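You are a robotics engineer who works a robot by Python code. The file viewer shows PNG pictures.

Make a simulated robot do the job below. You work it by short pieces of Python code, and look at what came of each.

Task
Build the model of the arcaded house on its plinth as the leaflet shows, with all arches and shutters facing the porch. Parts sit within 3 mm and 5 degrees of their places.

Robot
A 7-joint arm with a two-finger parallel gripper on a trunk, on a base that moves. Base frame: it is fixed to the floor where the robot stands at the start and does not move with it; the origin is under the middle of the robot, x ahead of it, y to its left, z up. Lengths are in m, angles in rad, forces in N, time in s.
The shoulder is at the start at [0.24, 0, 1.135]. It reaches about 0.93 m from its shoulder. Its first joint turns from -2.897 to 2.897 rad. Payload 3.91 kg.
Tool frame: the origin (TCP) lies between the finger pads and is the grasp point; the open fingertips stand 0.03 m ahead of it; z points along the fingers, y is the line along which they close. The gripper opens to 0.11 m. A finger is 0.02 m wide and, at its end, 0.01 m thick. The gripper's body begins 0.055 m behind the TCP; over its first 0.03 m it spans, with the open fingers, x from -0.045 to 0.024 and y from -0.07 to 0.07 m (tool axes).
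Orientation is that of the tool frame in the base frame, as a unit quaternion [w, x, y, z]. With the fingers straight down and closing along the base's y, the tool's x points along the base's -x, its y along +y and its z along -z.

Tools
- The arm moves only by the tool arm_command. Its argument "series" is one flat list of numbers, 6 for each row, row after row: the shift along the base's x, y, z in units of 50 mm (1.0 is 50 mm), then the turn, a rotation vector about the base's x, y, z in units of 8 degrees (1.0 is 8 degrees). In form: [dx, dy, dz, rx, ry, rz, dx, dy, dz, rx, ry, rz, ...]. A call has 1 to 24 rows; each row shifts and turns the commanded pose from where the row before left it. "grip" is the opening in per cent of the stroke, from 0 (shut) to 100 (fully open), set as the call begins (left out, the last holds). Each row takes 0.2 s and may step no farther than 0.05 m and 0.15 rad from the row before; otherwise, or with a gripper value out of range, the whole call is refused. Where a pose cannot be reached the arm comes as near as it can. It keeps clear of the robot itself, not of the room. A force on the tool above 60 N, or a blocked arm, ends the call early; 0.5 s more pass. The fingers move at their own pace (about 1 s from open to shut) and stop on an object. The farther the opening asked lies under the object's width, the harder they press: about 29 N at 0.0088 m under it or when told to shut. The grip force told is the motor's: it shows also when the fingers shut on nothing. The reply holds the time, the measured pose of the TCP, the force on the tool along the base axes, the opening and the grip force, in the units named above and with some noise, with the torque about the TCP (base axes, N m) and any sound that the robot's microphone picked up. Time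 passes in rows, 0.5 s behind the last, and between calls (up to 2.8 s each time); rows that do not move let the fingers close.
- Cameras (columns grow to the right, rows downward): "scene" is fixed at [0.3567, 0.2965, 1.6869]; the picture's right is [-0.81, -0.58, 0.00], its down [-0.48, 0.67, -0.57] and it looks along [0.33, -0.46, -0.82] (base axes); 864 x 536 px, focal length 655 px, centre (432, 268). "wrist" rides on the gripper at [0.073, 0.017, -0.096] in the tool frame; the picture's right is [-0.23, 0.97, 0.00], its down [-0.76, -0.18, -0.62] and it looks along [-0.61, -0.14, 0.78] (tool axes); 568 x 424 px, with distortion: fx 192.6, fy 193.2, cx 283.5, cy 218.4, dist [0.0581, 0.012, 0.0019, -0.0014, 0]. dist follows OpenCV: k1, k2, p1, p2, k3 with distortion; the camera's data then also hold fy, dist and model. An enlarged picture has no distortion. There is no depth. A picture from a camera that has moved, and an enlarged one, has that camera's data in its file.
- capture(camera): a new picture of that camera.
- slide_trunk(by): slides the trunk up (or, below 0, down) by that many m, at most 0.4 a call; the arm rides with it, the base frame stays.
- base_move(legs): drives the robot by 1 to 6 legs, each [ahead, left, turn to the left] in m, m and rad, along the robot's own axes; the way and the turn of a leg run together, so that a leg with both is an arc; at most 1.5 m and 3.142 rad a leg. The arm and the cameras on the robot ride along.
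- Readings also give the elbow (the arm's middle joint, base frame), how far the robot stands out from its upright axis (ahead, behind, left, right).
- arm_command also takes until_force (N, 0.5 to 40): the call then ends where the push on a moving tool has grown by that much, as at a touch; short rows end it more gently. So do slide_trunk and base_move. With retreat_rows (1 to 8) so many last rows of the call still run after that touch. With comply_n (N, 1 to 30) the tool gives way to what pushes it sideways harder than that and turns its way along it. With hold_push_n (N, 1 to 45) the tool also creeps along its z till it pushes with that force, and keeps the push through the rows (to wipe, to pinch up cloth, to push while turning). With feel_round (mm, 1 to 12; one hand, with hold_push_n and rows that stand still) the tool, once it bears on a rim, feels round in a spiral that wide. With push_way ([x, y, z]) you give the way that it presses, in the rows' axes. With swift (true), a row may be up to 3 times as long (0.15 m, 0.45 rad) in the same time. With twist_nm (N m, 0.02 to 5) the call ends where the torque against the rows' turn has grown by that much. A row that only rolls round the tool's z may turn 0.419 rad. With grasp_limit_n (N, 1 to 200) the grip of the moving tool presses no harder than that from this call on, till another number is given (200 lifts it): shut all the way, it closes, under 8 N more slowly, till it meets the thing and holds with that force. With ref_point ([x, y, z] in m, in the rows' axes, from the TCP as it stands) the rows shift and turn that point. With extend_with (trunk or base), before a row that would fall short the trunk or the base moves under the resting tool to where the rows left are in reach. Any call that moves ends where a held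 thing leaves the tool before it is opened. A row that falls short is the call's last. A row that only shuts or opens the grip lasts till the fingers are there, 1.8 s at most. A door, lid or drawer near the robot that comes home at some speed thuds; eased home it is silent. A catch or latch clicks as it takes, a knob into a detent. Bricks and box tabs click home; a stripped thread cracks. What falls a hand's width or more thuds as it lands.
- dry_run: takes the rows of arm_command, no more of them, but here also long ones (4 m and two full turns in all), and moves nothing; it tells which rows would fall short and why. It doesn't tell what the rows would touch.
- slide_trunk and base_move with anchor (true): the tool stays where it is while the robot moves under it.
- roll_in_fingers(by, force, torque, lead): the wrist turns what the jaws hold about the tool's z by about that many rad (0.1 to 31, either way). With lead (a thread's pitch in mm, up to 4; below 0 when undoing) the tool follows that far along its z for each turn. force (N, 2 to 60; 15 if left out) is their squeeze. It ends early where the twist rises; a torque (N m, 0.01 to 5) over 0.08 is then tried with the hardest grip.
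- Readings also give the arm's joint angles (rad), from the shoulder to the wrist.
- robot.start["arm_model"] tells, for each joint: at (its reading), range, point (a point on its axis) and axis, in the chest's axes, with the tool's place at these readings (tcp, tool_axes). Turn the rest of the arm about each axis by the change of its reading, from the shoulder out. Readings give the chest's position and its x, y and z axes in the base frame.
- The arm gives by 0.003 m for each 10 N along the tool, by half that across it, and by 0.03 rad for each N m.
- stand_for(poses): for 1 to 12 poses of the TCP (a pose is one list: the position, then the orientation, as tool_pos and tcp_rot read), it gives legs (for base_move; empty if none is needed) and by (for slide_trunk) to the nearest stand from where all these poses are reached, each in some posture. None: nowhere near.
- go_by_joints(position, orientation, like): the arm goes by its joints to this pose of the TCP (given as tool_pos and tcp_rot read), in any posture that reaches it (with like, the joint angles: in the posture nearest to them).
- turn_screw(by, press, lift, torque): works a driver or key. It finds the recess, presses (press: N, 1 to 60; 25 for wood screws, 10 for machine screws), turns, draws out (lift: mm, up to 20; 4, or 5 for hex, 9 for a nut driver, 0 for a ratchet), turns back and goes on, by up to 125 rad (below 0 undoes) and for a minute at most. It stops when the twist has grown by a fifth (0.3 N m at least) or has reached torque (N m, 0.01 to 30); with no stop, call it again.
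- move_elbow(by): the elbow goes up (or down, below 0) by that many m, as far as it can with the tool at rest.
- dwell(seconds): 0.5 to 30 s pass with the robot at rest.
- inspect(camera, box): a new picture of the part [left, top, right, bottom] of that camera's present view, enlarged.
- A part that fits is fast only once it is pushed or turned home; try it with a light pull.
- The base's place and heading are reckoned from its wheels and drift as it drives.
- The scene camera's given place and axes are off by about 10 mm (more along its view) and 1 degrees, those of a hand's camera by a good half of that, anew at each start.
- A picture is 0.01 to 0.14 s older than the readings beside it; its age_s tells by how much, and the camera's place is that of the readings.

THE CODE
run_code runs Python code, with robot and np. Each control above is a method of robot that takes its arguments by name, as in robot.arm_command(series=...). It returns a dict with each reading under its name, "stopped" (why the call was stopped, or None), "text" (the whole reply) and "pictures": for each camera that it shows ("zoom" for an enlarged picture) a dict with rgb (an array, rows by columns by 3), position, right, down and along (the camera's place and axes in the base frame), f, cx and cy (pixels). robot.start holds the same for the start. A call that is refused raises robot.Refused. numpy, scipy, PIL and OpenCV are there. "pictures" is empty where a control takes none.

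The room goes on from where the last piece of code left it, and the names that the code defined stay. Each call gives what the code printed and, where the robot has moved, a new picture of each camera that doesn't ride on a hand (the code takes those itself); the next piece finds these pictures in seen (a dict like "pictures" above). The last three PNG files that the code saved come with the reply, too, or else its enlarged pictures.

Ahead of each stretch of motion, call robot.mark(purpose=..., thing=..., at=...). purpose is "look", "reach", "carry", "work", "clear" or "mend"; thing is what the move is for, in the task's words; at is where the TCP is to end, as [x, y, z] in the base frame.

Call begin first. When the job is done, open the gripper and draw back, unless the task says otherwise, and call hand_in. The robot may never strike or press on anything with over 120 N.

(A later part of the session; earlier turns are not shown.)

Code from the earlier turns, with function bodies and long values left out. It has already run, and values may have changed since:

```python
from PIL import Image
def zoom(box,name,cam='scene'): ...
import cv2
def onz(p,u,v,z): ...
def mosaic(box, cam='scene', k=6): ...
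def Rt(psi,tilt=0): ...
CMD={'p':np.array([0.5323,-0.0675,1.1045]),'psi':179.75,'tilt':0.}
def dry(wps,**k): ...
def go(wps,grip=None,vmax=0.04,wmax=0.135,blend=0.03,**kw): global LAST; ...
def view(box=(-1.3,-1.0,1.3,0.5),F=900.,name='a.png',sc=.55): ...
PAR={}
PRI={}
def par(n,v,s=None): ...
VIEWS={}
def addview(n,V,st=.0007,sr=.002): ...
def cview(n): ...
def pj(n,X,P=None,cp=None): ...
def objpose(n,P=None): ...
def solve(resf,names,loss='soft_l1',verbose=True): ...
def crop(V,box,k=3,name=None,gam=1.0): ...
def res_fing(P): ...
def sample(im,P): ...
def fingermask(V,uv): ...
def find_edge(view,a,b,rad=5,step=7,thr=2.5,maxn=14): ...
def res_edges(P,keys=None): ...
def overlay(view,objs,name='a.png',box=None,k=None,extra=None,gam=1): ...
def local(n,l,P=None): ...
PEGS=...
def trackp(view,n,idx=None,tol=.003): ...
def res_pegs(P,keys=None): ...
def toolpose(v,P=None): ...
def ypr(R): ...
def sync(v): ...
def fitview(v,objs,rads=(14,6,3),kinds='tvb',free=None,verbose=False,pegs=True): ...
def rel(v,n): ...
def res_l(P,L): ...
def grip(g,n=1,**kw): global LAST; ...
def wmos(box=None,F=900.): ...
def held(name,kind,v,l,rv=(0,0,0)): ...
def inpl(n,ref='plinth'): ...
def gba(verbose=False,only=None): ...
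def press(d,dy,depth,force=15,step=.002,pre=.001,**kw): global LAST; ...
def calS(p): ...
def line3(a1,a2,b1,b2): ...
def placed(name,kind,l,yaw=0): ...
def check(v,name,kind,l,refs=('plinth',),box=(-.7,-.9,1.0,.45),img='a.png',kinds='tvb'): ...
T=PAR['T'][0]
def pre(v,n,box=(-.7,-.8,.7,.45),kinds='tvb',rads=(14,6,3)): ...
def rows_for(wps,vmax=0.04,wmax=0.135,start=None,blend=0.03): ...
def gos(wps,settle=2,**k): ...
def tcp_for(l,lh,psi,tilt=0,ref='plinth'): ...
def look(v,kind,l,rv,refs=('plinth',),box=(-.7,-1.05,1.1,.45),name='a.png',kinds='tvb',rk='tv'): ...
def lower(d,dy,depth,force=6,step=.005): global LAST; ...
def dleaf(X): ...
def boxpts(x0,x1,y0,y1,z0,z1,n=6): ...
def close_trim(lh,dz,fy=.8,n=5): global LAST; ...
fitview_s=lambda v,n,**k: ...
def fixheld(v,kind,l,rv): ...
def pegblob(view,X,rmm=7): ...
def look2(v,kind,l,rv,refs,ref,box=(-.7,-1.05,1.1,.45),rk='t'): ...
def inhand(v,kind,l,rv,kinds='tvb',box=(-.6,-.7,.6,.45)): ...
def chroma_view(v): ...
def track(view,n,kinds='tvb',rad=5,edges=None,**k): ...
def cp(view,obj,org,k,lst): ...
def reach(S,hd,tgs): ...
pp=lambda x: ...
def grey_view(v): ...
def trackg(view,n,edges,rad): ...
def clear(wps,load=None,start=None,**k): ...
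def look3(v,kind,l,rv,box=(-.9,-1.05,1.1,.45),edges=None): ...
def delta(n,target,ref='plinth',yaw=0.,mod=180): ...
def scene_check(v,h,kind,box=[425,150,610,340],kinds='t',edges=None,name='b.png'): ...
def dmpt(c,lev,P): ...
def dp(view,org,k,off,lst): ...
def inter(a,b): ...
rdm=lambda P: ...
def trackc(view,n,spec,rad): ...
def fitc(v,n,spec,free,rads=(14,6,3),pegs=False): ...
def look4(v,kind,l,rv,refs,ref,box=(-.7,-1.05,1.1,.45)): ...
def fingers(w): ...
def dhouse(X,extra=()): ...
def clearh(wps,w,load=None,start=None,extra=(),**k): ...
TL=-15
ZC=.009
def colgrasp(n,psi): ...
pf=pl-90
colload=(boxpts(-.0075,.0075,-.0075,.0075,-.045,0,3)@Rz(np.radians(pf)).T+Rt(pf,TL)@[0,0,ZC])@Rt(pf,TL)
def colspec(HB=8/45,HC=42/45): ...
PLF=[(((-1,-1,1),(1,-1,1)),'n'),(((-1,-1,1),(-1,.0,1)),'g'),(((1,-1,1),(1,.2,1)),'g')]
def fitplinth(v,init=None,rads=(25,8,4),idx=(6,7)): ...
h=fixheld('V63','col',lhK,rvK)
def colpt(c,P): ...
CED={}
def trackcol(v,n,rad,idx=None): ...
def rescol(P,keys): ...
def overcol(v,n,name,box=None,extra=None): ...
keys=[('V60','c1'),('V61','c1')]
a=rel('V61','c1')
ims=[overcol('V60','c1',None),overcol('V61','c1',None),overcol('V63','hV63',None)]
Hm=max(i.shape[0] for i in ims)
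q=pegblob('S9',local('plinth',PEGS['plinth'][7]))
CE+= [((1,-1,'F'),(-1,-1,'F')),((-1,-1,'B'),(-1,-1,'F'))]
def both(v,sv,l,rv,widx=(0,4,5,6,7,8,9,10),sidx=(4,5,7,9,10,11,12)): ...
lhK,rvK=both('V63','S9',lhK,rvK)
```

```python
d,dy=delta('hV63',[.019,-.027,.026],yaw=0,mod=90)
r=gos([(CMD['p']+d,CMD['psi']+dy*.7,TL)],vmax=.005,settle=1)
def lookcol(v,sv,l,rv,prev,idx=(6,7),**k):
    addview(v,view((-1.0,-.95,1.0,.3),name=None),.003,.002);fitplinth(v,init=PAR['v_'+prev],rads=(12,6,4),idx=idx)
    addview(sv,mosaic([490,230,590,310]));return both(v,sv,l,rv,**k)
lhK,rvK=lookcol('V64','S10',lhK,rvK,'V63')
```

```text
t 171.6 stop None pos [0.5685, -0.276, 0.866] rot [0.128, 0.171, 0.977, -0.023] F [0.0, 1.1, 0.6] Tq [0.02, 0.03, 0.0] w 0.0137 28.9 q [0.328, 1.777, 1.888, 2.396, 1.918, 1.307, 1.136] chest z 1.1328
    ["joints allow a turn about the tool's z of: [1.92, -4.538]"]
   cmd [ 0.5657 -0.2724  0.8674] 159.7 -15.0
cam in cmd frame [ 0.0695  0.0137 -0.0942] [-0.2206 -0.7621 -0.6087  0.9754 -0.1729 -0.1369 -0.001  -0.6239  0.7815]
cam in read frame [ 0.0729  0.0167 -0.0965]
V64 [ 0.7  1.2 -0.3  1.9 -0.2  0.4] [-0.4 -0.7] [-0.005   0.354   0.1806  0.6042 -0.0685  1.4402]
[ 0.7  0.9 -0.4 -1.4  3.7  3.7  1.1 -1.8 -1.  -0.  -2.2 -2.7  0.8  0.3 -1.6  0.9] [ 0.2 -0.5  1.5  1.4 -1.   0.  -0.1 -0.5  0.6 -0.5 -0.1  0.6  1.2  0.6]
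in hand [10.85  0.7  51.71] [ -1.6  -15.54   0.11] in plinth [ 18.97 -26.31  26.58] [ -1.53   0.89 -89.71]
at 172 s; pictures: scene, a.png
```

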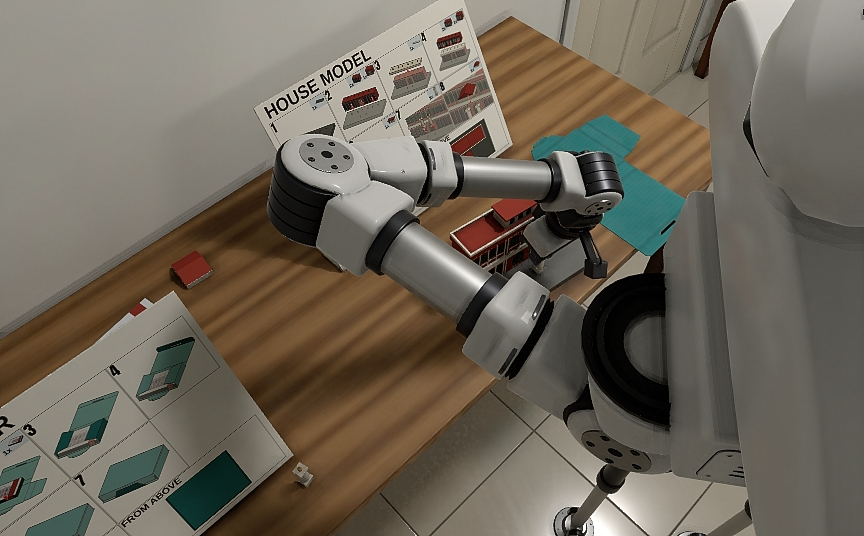

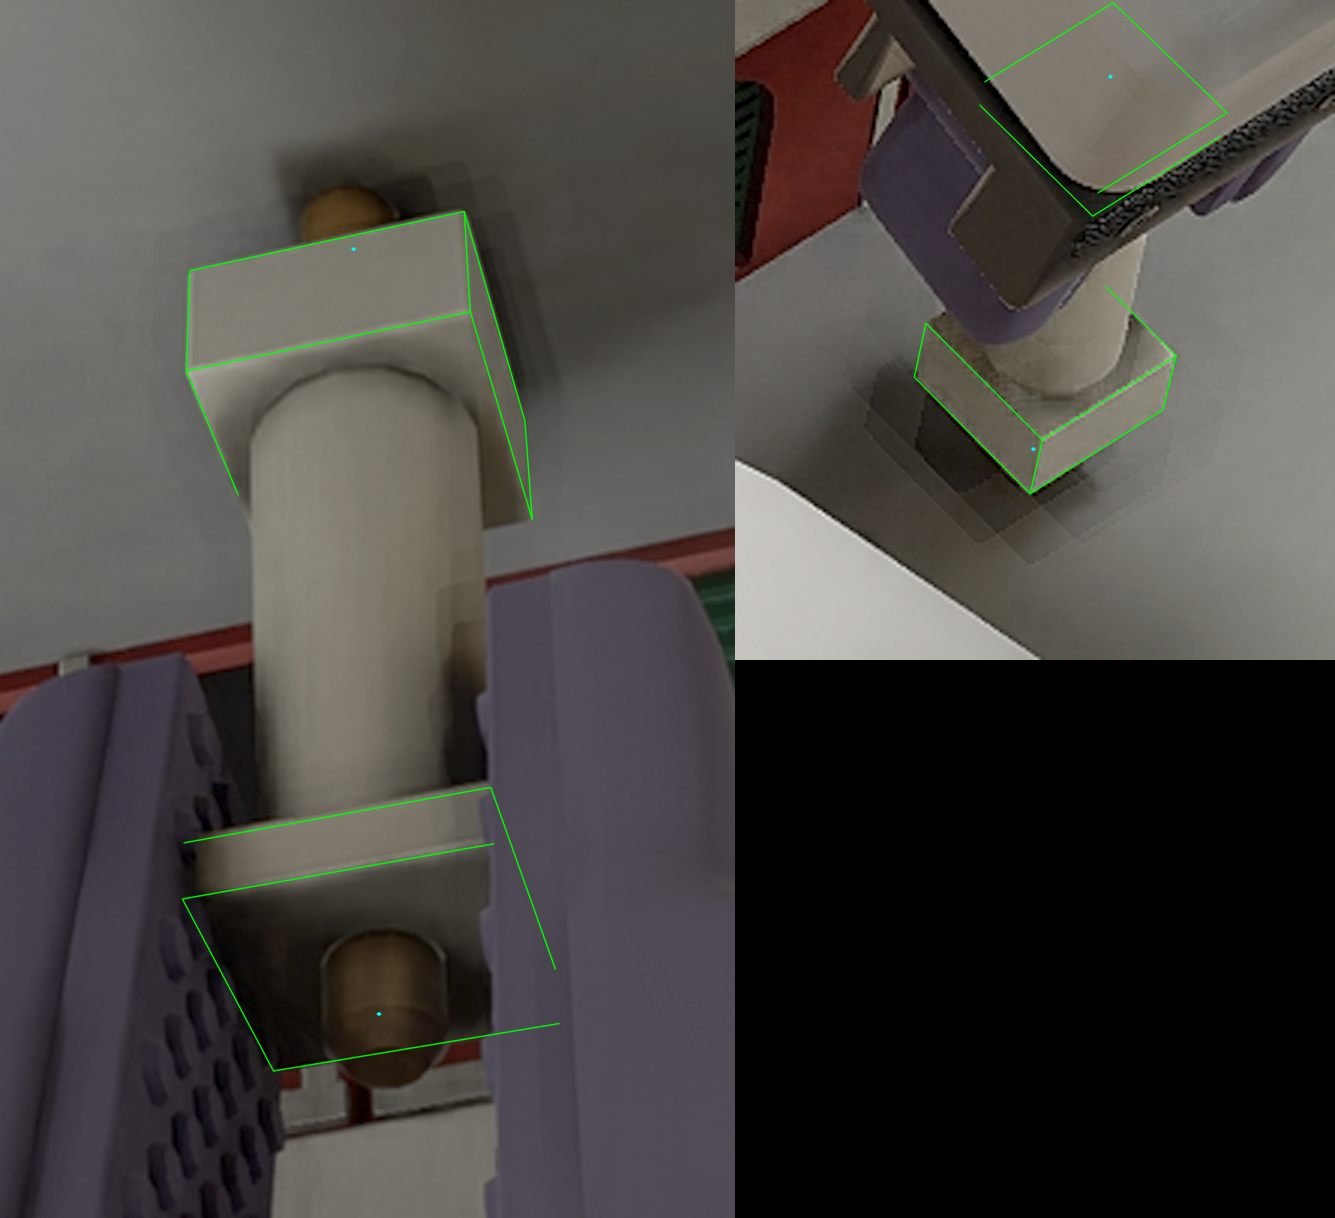

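```python
d,dy=delta('hV64',[.019,-.0269,.016],yaw=0,mod=90)
robot.mark(purpose='work',thing='first column',at=(CMD['p']+d).tolist())
r=press(d,dy*.5,-d[2]+.0025,force=9,pre=.001)
lhK2,rvK2=lookcol('V65','S11',lhK,rvK,'V64')
```

```text
t 174.0 stop None pos [0.5669, -0.2749, 0.8552] rot [0.129, 0.176, 0.976, -0.023] F [1.2, -0.5, 5.2] Tq [0.0, 0.02, 0.02] w 0.0137 29.1 q [0.337, 1.761, 1.918, 2.395, 1.953, 1.299, 1.131] chest z 1.1329
    ['mean force: [0.31, 0.79, 5.69]', "joints allow a turn about the tool's z of: [1.92, -4.538]"]
   cmd [ 0.5651 -0.2722  0.8543]
cam in cmd frame [ 0.0698  0.014  -0.0968] [-0.227  -0.7596 -0.6094  0.9739 -0.1762 -0.143   0.0012 -0.626   0.7798]
cam in read frame [ 0.0725  0.0159 -0.0967]
V65 [ 0.7  1.8  0.1  1.6 -0.2  0.8] [-0.6 -1. ] [ 0.53    0.7683  0.4389  1.3655 -0.0145  1.7737]
[ 1.3  0.5 -0.1 -1.6  3.4  3.8  0.3  1.1 -0.1 -0.1 -1.9 -2.7  0.8  0.1 -2.2 -0.2] [ 0.1 -0.6 -1.8  2.4 -0.9 -0.2 -1.5 -0.5  0.6 -0.5  0.8 -0.3  0.5  0.5]
in hand [10.78  0.68 51.75] [ -1.74 -15.46   0.05] in plinth [ 18.86 -27.37  16.41] [ -1.48   1.14 -90.28]
at 174 s; pictures: scene, a.png
```

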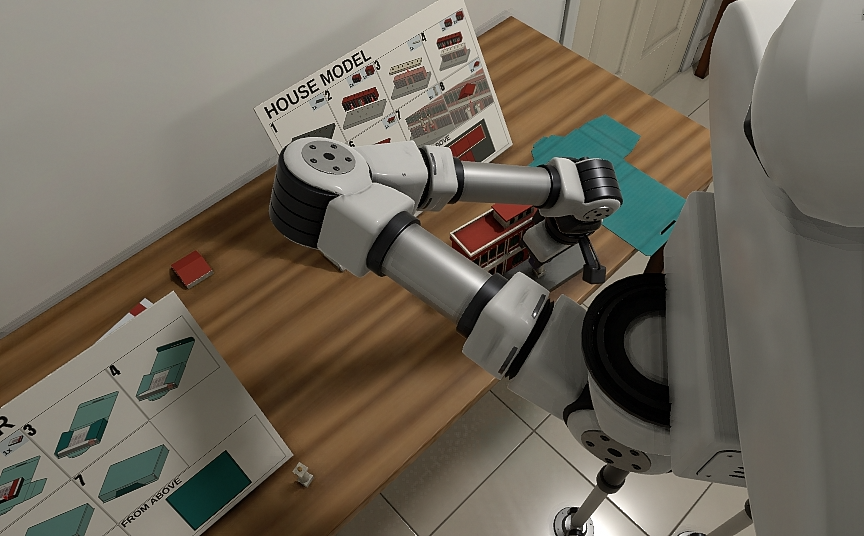

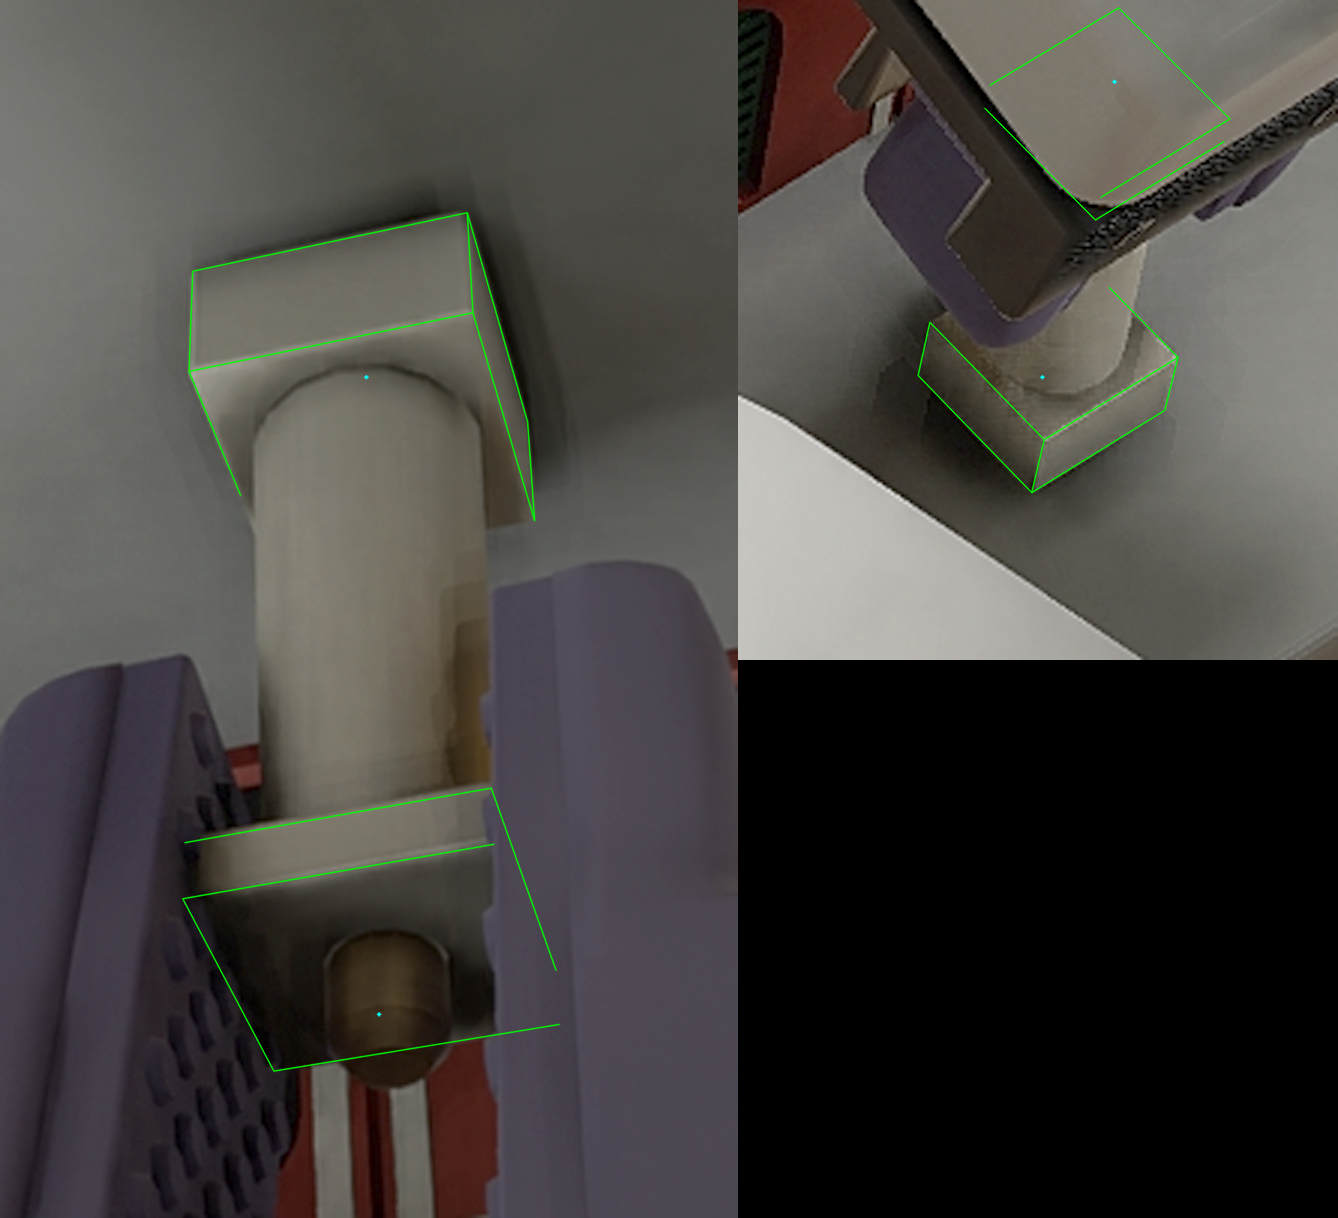

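```python
robot.mark(purpose='clear',thing='first column',at=(CMD['p']+[-.01,.004,.04]).tolist())
r=grip(28)
COL1=[([.011,-.035,.016],[.027,-.019,.068])]
y2=np.degrees(PAR['o_c2'][2]);G2=colgrasp('c2',y2);p0=CMD['p'].copy();print(G2,y2)
up=-Rt(pf,TL)[:,2]
W=[(p0+up*.015+[0,0,.03],CMD['psi'],TL),([.588,-.17,.905],210,TL),([.63,-.05,.905],262,TL),(G2+[0,-.02,.06],y2,TL),(G2+[0,0,.038],y2,TL)]
clearh(W+[(G2,y2,TL)],.031,extra=COL1,blend=.025);clear(W+[(G2,y2,TL)])
Xl=tcp_for([-.019,-.027,.016],lhK,pf,TL)
W2=[(G2+[0,-.006,.05],y2,TL),([.63,-.05,.90],262,TL),([.586,-.165,.90],205,TL),(Xl+[-.003,.004,.036],pf+3,TL),(Xl+[0,0,.019],pf,TL)]
clearh(W2+[(Xl,pf,TL)],.015,colload,start=dict(p=G2,psi=y2,tilt=TL),extra=COL1)
dry(W+[(G2,y2,TL)]+W2+[(Xl,pf,TL)])
```

```text
t 175.2 stop None pos [0.5669, -0.2749, 0.8553] rot [0.129, 0.176, 0.976, -0.023] F [0.3, 0.4, 0.3] Tq [-0.02, 0.01, 0.01] w 0.0306 0.1 q [0.335, 1.763, 1.916, 2.395, 1.95, 1.299, 1.133] chest z 1.1328
    ['mean force: [0.46, -0.19, 0.23]', "joints allow a turn about the tool's z of: [1.92, -4.538]"]
[0.6692 0.1922 0.841 ] 273.8613156097796
rows 23
[[  15   21   40   42   37   35   33   33   34   36   42   41   41   52   54   45   64   97  133  169  204  230  228  224]
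 [   6    6   18   20   19   18   17   16   15   15   21   28   40   59   80  112  150  188  225  259  295  320  318  314]
 [1000 1000 1000 1000 1000 1000 1000 1000 1000 1000 1000 1000 1000 1000 1000 1000 1000 1000 1000 1000 1000 1000 1000 1000]
 [ 256  267  281  281  280  277  271  266  260  255  249  245  241  238  232  223  184  147  113   85   69   52   38   32]
 [ 327  321  312  306  301  297  293  290  288  287  286  287  288  291  295  296  294  296  304  316  332  348  355  358]]
rows 23 min clear hand,wrist,forearm,load [0.032 0.059 0.101 1.   ] at [23 23 23  0] reach 0.286 0.358
rows 22
[[224 227 215 179 143 106  70  44  49  54  39  36  38  41  38  33  30  30  32  33  30  14  12]
 [316 319 307 271 235 198 160 122  87  67  52  42  37  29  24  24  23  22  20  19  17  12   6]
 [329 327 308 270 232 193 156 120  90  74  60  50  44  43  39  38  35  33  30  27  25  13   0]
 [ 32  41  61  76 101 135 172 211 228 235 238 242 247 253 258 263 268 272 273 272 269 255 248]
 [358 353 338 320 306 298 294 296 294 291 287 283 281 280 280 281 283 286 289 294 299 307 310]]
every row is in reach
at 175 s; pictures: scene
```

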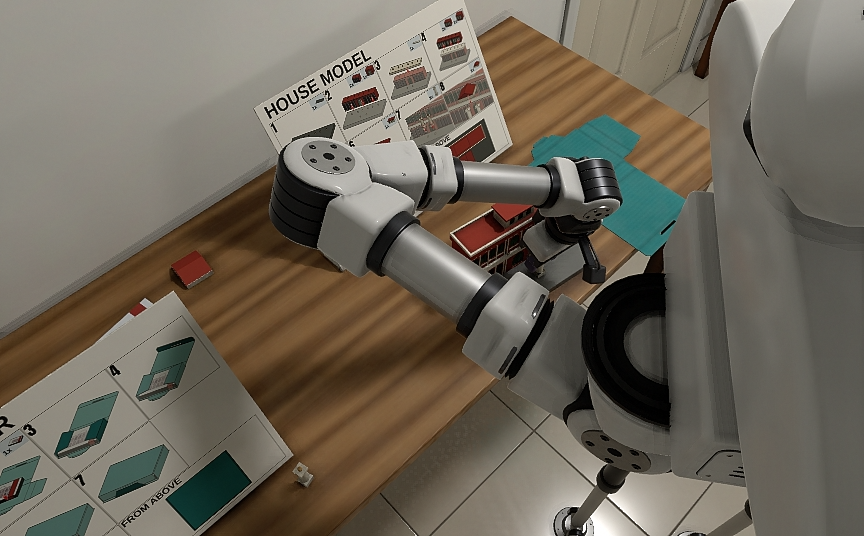

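```python
CMD['p']+=[.0015,-.001,0]
p0=CMD['p'].copy()
W=[(p0+up*.015+[0,0,.042],CMD['psi'],TL),([.588,-.17,.91],212,TL),([.63,-.05,.905],262,TL),(G2+[0,-.02,.06],y2,TL),(G2+[0,0,.038],y2,TL)]
robot.mark(purpose='reach',thing='second column',at=G2.tolist())
r=gos(W,settle=1,blend=.025,vmax=.04,wmax=.145)
addview('V66',view((-.7,-.8,.7,.45),name=None),.004,.002);PRI['v_V66']=(np.array([0,0,.0003,0,0,0]),np.array([.004,.004,.0006,.0015,.0015,.002]))
def colinit(v,n):
    q=pegblob(v,local(n,[0,0,.0475]),rmm=11)
    if q is None: print('no peg');return
    Y=onz(cview(v),*q,T+.0475);PAR['v_'+v][:2]+=(objpose(n)[0]-Y)[:2];print('init',PAR['v_'+v])
def colfit(v,n,free,idx=None,rads=(6,3)):
    for rad in rads:
        trackcol(v,n,rad,idx=idx or range(11));solve(lambda P:rescol(P,[(v,n)]),free,loss='cauchy',verbose=False)
    a=rel(v,n);print(rescol(PAR,[(v,n)]).round(1),'in hand',(a[0]*1000).round(2),a[1].round(2),PAR['v_'+v]*1000);overcol(v,n,'a.png');return a
colinit('V66','c2');colfit('V66','c2',['v_V66']);print(toolpose('V66')[0]-CMD['p'])
addview('S12',mosaic([425,150,610,340]));Image.fromarray(VIEWS['S12']['rgb']).save('b.png')
```

```text
t 179.9 stop None pos [0.67, 0.19, 0.8809] rot [-0.086, 0.724, -0.678, -0.097] F [0.5, 0.1, 0.0] Tq [0.0, -0.02, 0.01] w 0.0306 0.1 q [-1.012, 1.845, 1.876, 2.323, 1.731, 1.377, 0.623] chest z 1.1338
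    ["joints allow a turn about the tool's z of: [2.269, -3.84]"]
   cmd [0.6692 0.1922 0.879 ] 273.86 -15.0
cam in cmd frame [ 0.0741  0.0158 -0.0976] [-0.2276 -0.7616 -0.6067  0.9737 -0.1825 -0.1361 -0.007  -0.6218  0.7831]
cam in read frame [ 0.0727  0.0168 -0.0949]
no peg
[ 2.5  0.9 -3.5 -5.8  0.7  2.5 -0.5  0.5 -1.2 -1.5] in hand [21.54 -0.5  90.28] [  0.41 -15.07  -0.02] [-0.7662  0.5769  0.147   0.1485  0.0386  0.1073]
[ 0.0002 -0.0003  0.0011]
at 180 s; pictures: scene, a.png, b.png
```

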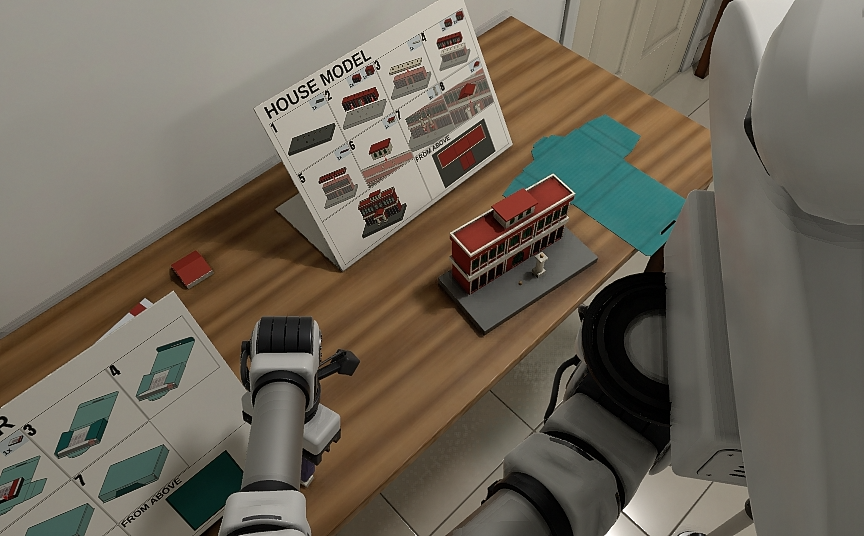

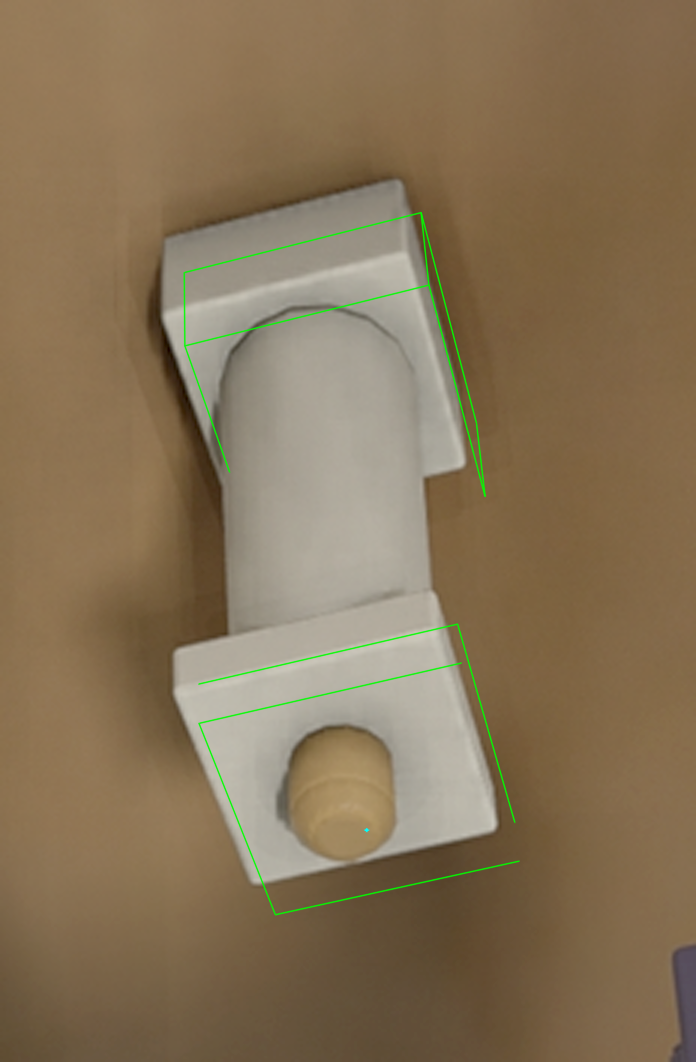

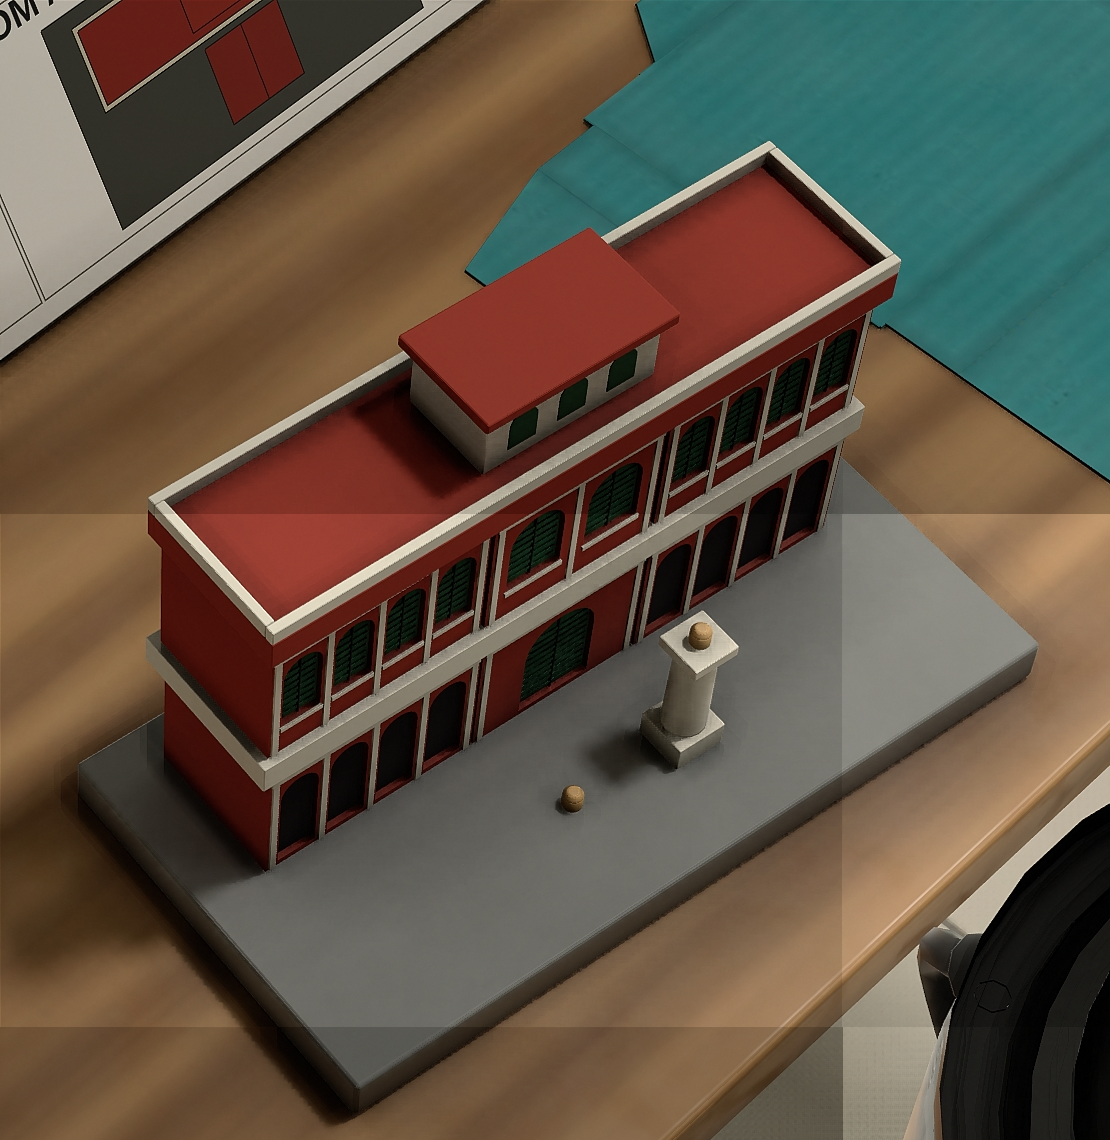

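```python
import inspect as _i
PAR['v_V66'][:3]=[-0.0015,0.003,0.0003]
a=colfit('V66','c2',['v_V66'])
print(PAR['o_c2'],PRI['v_V66'],PAR['cs'],ZC)
```

```text
[-0.4 -1.3  0.3  0.1  0.3 -0.8  0.1 -0.   0.  -0.  -0.3 -0.1  0.7  0.9  0.2 -0.1  0.3  0.9 -1.8 -0.1] in hand [24.   -1.21 89.8 ] [  0.42 -15.06   0.  ] [-1.6481  3.0574  0.3473 -0.0665  0.1949 -0.2384]
[0.6691 0.1945 4.7798] (array([0.    , 0.    , 0.0003, 0.    , 0.    , 0.    ]), array([0.004 , 0.004 , 0.0006, 0.0015, 0.0015, 0.002 ])) [0.0149 0.0034 0.0159 0.0083 0.0444] 0.009
at 180 s; pictures: a.png
```

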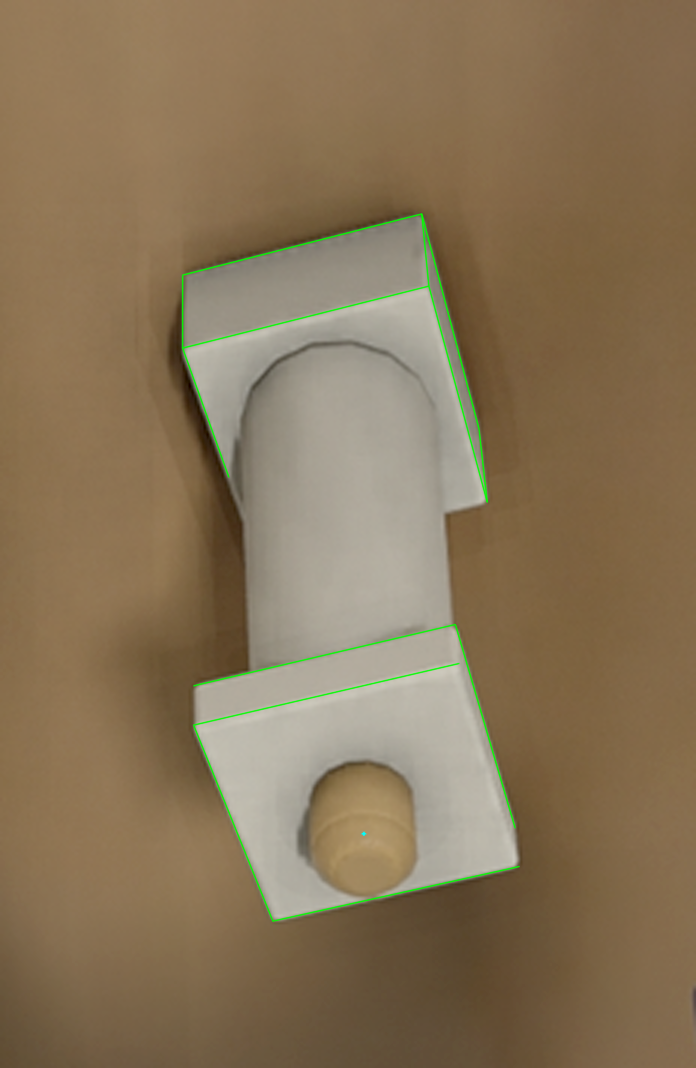

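```python
sync('V66')
print(G2-CMD['p'], colgrasp('c2',y2))
robot.mark(purpose='reach',thing='second column',at=[float(x) for x in G2])
r=go([(G2,y2,TL)],vmax=.016)
addview('V67',view((-1.0,-.95,1.0,.3),name=None),.003,.002)
PAR['v_V67']=PAR['v_V66'].copy()
a=colfit('V67','c2',['v_V67'],rads=(14,7,3))
t,R=toolpose('V67');print('cap top in tool',R.T@(local('c2',[0,0,.045])-t)*1000)
```

```text
sync [-0.6833  2.1272  1.2624] 0.05 lean [-0.4  -0.06  0.11]
[ 0.0007 -0.0021 -0.0393] [0.6692 0.1922 0.841 ]
t 181.4 stop None pos [0.6709, 0.1884, 0.8397] rot [-0.086, 0.724, -0.678, -0.097] F [0.8, 0.8, -0.3] Tq [-0.04, 0.01, 0.0] w 0.0306 0.1 q [-0.972, 1.784, 1.977, 2.295, 1.833, 1.346, 0.585] chest z 1.1338
    ["joints allow a turn about the tool's z of: [2.443, -3.84]"]
   cmd [0.6692 0.1922 0.841 ] 273.86 -15.0
cam in cmd frame [ 0.0769  0.0148 -0.0963] [-0.2255 -0.7613 -0.6079  0.9743 -0.1807 -0.1351 -0.007  -0.6227  0.7824]
cam in read frame [ 0.0731  0.0167 -0.0963]
[ 4.4  3.6  0.9  0.  -0.4 -1.7  1.1  0.4  0.1 -0.1 -0.5 -0.7  0.5  0.7  0.5 -0.  -0.8 -1.7 -1.5  0.  -0.2 -0.3] in hand [12.37 -0.09 50.97] [  0.39 -15.16  -0.11] [-1.7465  4.0278 -0.3594  0.5967  0.3472 -0.428 ]
cap top in tool [0.5996 0.2002 7.5396]
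at 181 s; pictures: scene, a.png
```

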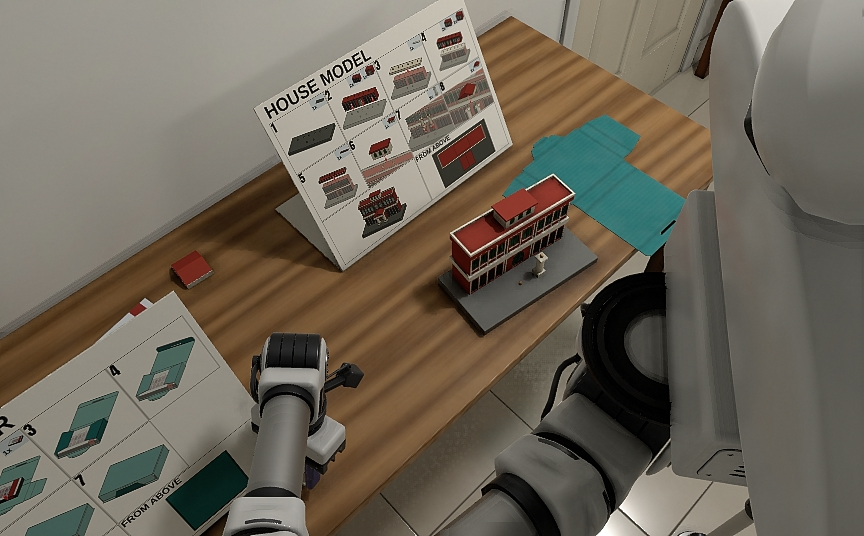

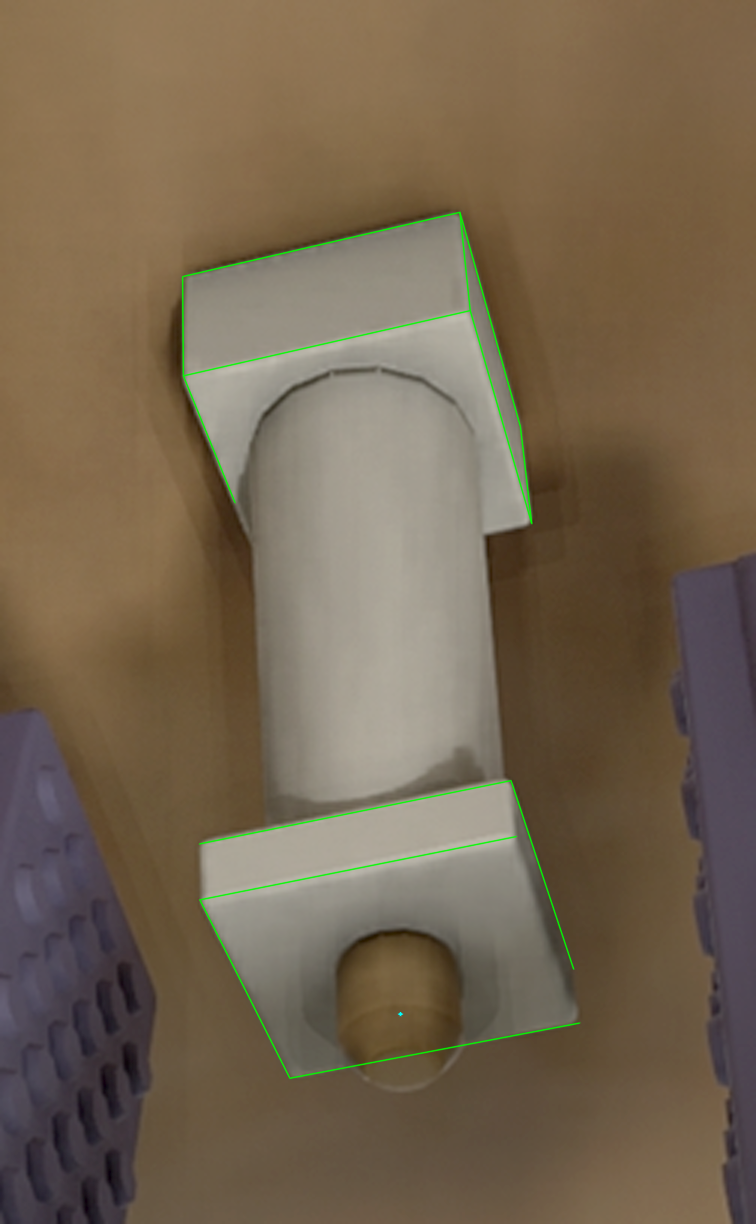

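```python
sync('V67')
r=grip(0)
addview('V68',view((-1.0,-.95,1.0,.3),name=None),.003,.002)
PAR['v_V68']=PAR['v_V67'].copy()
held('hV68','col','V68',np.array([.012,0.0005,.051]),rvK)
PRI['o_hV68']=(PRI['o_hV68'][0],np.array([.002,.002,.001,.02,.02,.02]))
a=colfit('V68','hV68',['o_hV68'],rads=(10,6,3))
print(a)
```

```text
sync [ 0.1884  0.9516 -1.2608] 0.16 lean [-0.36 -0.16  0.1 ]
t 182.3 stop None pos [0.6708, 0.1886, 0.8398] rot [-0.085, 0.725, -0.677, -0.096] F [0.2, 0.1, 0.3] Tq [0.02, -0.01, -0.03] w 0.014 29.1 q [-0.976, 1.782, 1.976, 2.297, 1.834, 1.344, 0.586] chest z 1.1338
    ['mean force: [-0.18, 0.25, -0.22]', "joints allow a turn about the tool's z of: [2.443, -3.84]"]
cam in cmd frame [ 0.0757  0.0147 -0.0964] [-0.2295 -0.7632 -0.6041  0.9733 -0.1818 -0.1398 -0.0031 -0.6201  0.7846]
cam in read frame [ 0.0717  0.0162 -0.0947]
[ 5.2  2.9  0.1 -1.7 -0.5  1.   0.7 -0.6  0.3 -0.9  0.4  0.9  0.7  0.5 -0.2 -1.6 -0.7 -0.3 -1.  -0.9] in hand [12.17  0.26 51.38] [ -0.94 -15.02  -0.08] [-1.7465  4.0278 -0.3594  0.5967  0.3472 -0.428 ]
(array([0.0122, 0.0003, 0.0514]), array([ -0.9448, -15.0219,  -0.077 ]))
at 182 s; pictures: scene, a.png
```

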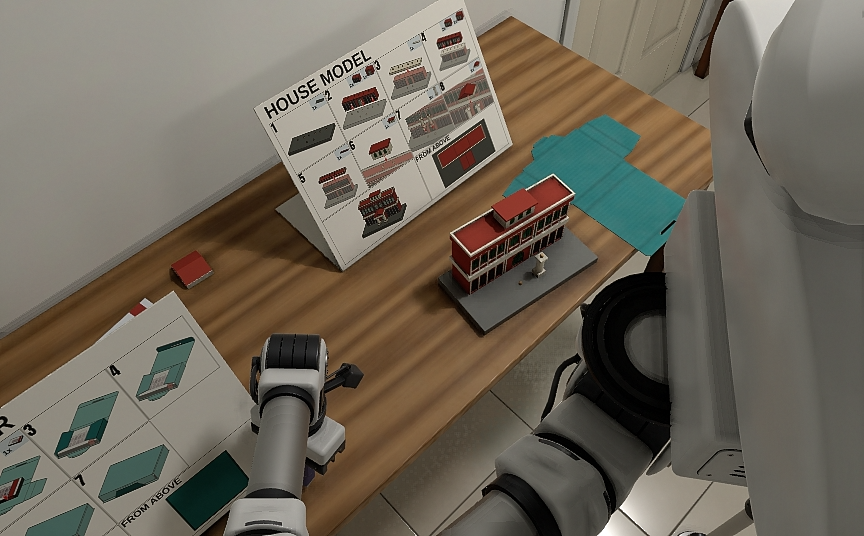

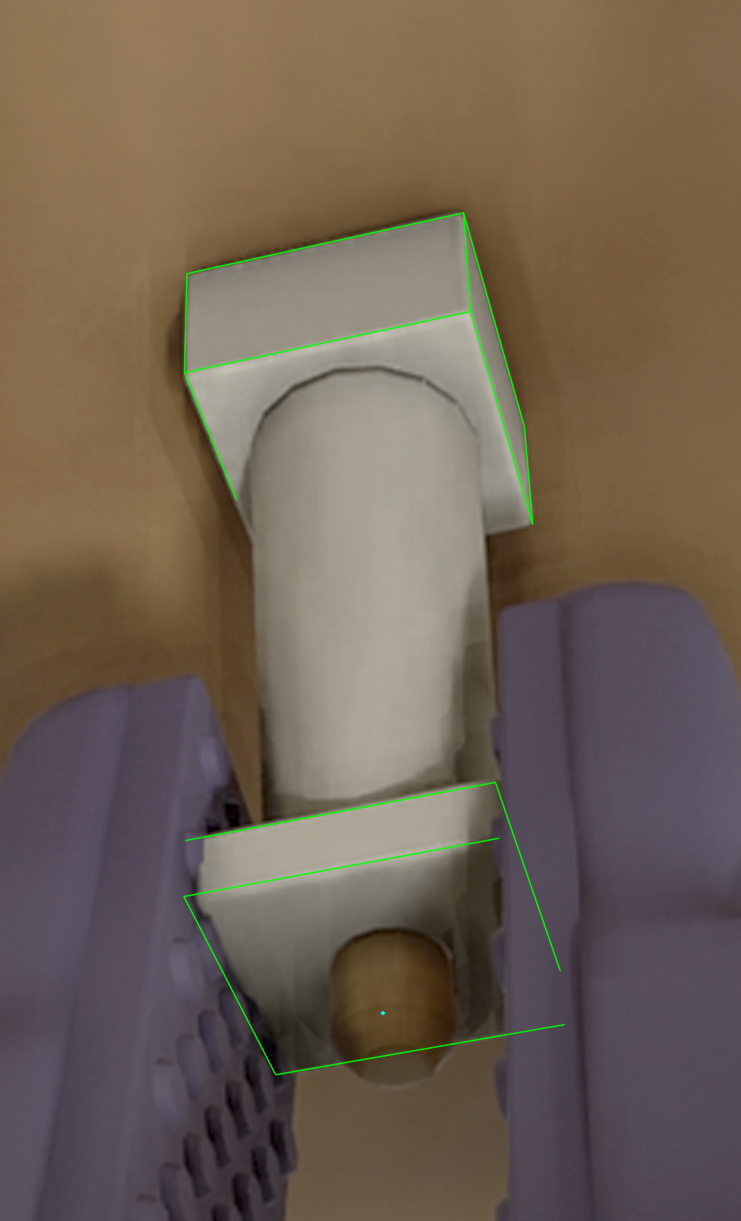

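```python
held('hV68','col','V68',np.array([.012,0.0003,.0514]),np.array([0,-15.1,0]))
PRI['o_hV68']=(PRI['o_hV68'][0],np.array([.002,.002,.001,.01,.01,.01]))
a=colfit('V68','hV68',['o_hV68'],idx=(0,4,5,6,7,8,9,10),rads=(6,3))
lhK2,rvK2=a
Xl=tcp_for([-.019,-.027,.016],lhK2,pf,TL)
W2=[(G2+[0,-.006,.05],y2,TL),([.63,-.05,.90],262,TL),([.59,-.165,.90],212,TL),(Xl+[-.003,.004,.036],pf+3,TL),(Xl+[-.002,.002,.020],pf,TL)]
print(Xl,pf)
clear(W2,load=colload);clearh(W2,.014,load=colload,extra=COL1 if isinstance(COL1,(list,tuple)) else (COL1,));dry(W2)
print(COL1,colload)
```

```text
[ 4.5  3.3  0.3 -0.1 -0.2 -0.4  0.6  0.7  0.6  0.1 -1.  -1.4 -1.4  0.  -1.  -0.1] in hand [12.37  0.28 50.87] [ -0.12 -14.84  -0.13] [-1.7465  4.0278 -0.3594  0.5967  0.3472 -0.428 ]
[ 0.583  -0.2406  0.8557] 160.20853141544245
rows 22 min clear hand,wrist,forearm,load [0.031 0.058 0.1   0.031] at [0 0 0 0] reach 0.286 0.359
rows 22
[[225 227 217 183 147 111  75  47  46  56  39  35  36  34  32  29  27  27  28  30  31  27  18]
 [317 319 309 274 239 203 166 128  91  68  51  39  33  24  21  20  19  19  18  17  16  16  14]
 [330 328 311 273 236 198 162 126  93  75  60  49  43  40  35  34  32  29  28  26  24  23  19]
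 [ 31  40  60  74  98 131 167 204 227 234 237 240 245 249 254 258 263 267 270 270 270 265 259]
 [359 353 339 321 307 298 294 295 295 292 289 287 286 286 287 288 289 290 292 294 298 301 303]]
every row is in reach
[([0.011, -0.035, 0.016], [0.027, -0.019, 0.068])] [[ 0.0044  0.0075  0.0544]
 [-0.0014  0.0075  0.0327]
 [-0.0072  0.0075  0.0109]
 [ 0.0116  0.0075  0.0525]
 [ 0.0058  0.0075  0.0307]
 [-0.      0.0075  0.009 ]
 [ 0.0189  0.0075  0.0505]
 [ 0.0131  0.0075  0.0288]
 [ 0.0072  0.0075  0.0071]
 [ 0.0044 -0.      0.0544]
 [-0.0014 -0.      0.0327]
 [-0.0072 -0.      0.0109]
 [ 0.0116  0.      0.0525]
 [ 0.0058  0.      0.0307]
 [-0.      0.      0.009 ]
 [ 0.0189  0.      0.0505]
 [ 0.0131  0.      0.0288]
 [ 0.0072  0.      0.0071]
 [ 0.0044 -0.0075  0.0544]
 [-0.0014 -0.0075  0.0327]
 [-0.0072 -0.0075  0.0109]
 [ 0.0116 -0.0075  0.0525]
 [ 0.0058 -0.0075  0.0307]
 [-0.     -0.0075  0.009 ]
 [ 0.0189 -0.0075  0.0505]
 [ 0.0131 -0.0075  0.0288]
 [ 0.0072 -0.0075  0.0071]]
at 182 s; pictures: scene, a.png
```

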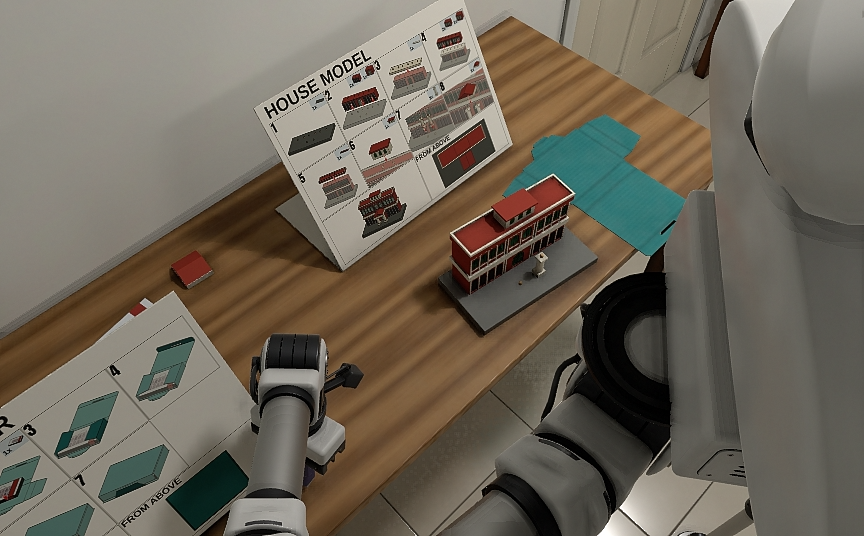

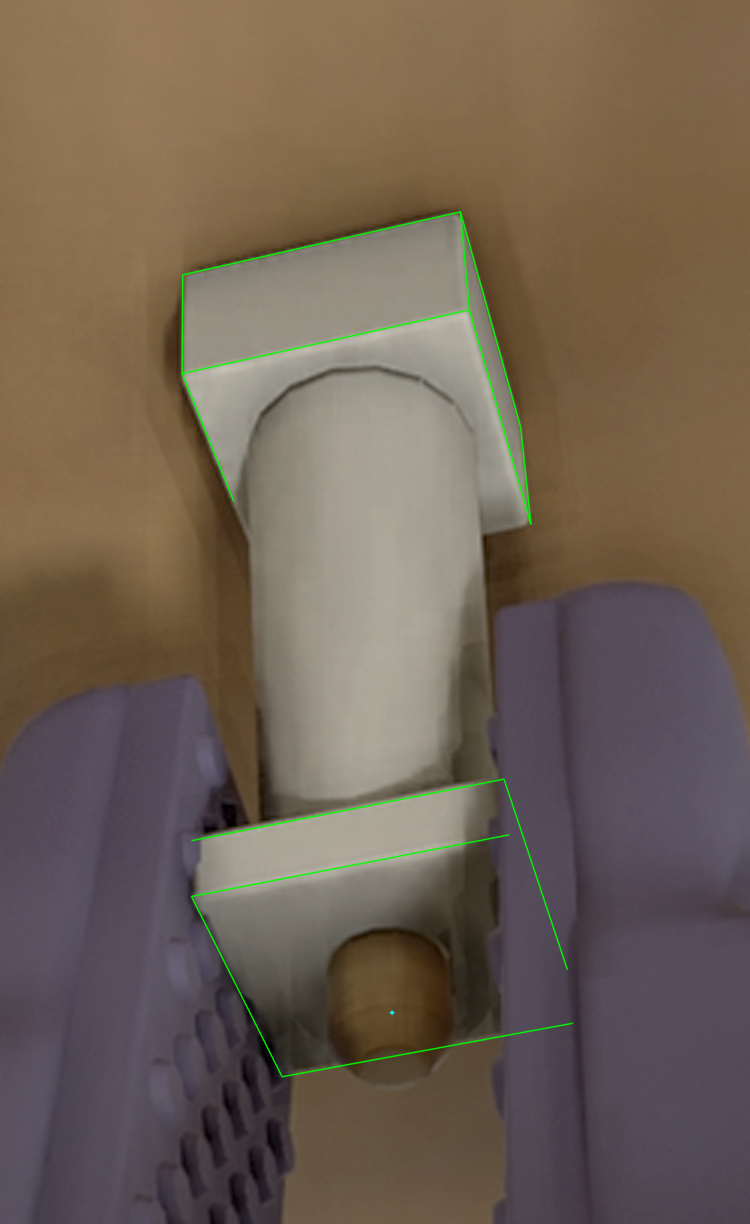

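```python
robot.mark(purpose='carry',thing='second column',at=[float(x) for x in Xl])
r=gos(W2)
print([k for k in VIEWS][-12:], {k:(PAR['v_'+k]*1000).round(2) for k in ['V61','V62','V63','V64','V65'] if 'v_'+k in PAR})
addview('V69',view((-1.0,-.95,1.0,.3),name='b.png'),.003,.002)
```

```text
t 187.2 stop None pos [0.5834, -0.2437, 0.8746] rot [0.127, 0.171, 0.977, -0.021] F [-0.3, -0.2, 0.0] Tq [0.05, 0.02, 0.03] w 0.014 28.8 q [0.187, 1.766, 1.854, 2.456, 1.92, 1.325, 1.22] chest z 1.1327
    ['mean force: [0.38, -0.41, -0.22]', "joints allow a turn about the tool's z of: [1.92, -4.538]"]
   cmd [ 0.581  -0.2386  0.8757] 160.21 -15.0
['V61', 'V62', 'V63', 'S9', 'V64', 'S10', 'V65', 'S11', 'V66', 'S12', 'V67', 'V68'] {'V61': array([-1.73,  2.54,  0.63,  0.01, -1.11,  1.08]), 'V62': array([0., 0., 0., 0., 0., 0.]), 'V63': array([ 0.43,  0.39,  0.31, -0.51,  0.21,  1.09]), 'V64': array([-0.01,  0.35,  0.18,  0.6 , -0.07,  1.44]), 'V65': array([ 0.53,  0.77,  0.44,  1.37, -0.01,  1.77])}
cam in cmd frame [ 0.0684  0.0129 -0.0944] [-0.2274 -0.7638 -0.6041  0.9738 -0.179  -0.1402 -0.0011 -0.6201  0.7845]
cam in read frame [ 0.0724  0.017  -0.0961]
at 187 s; pictures: scene, b.png
```

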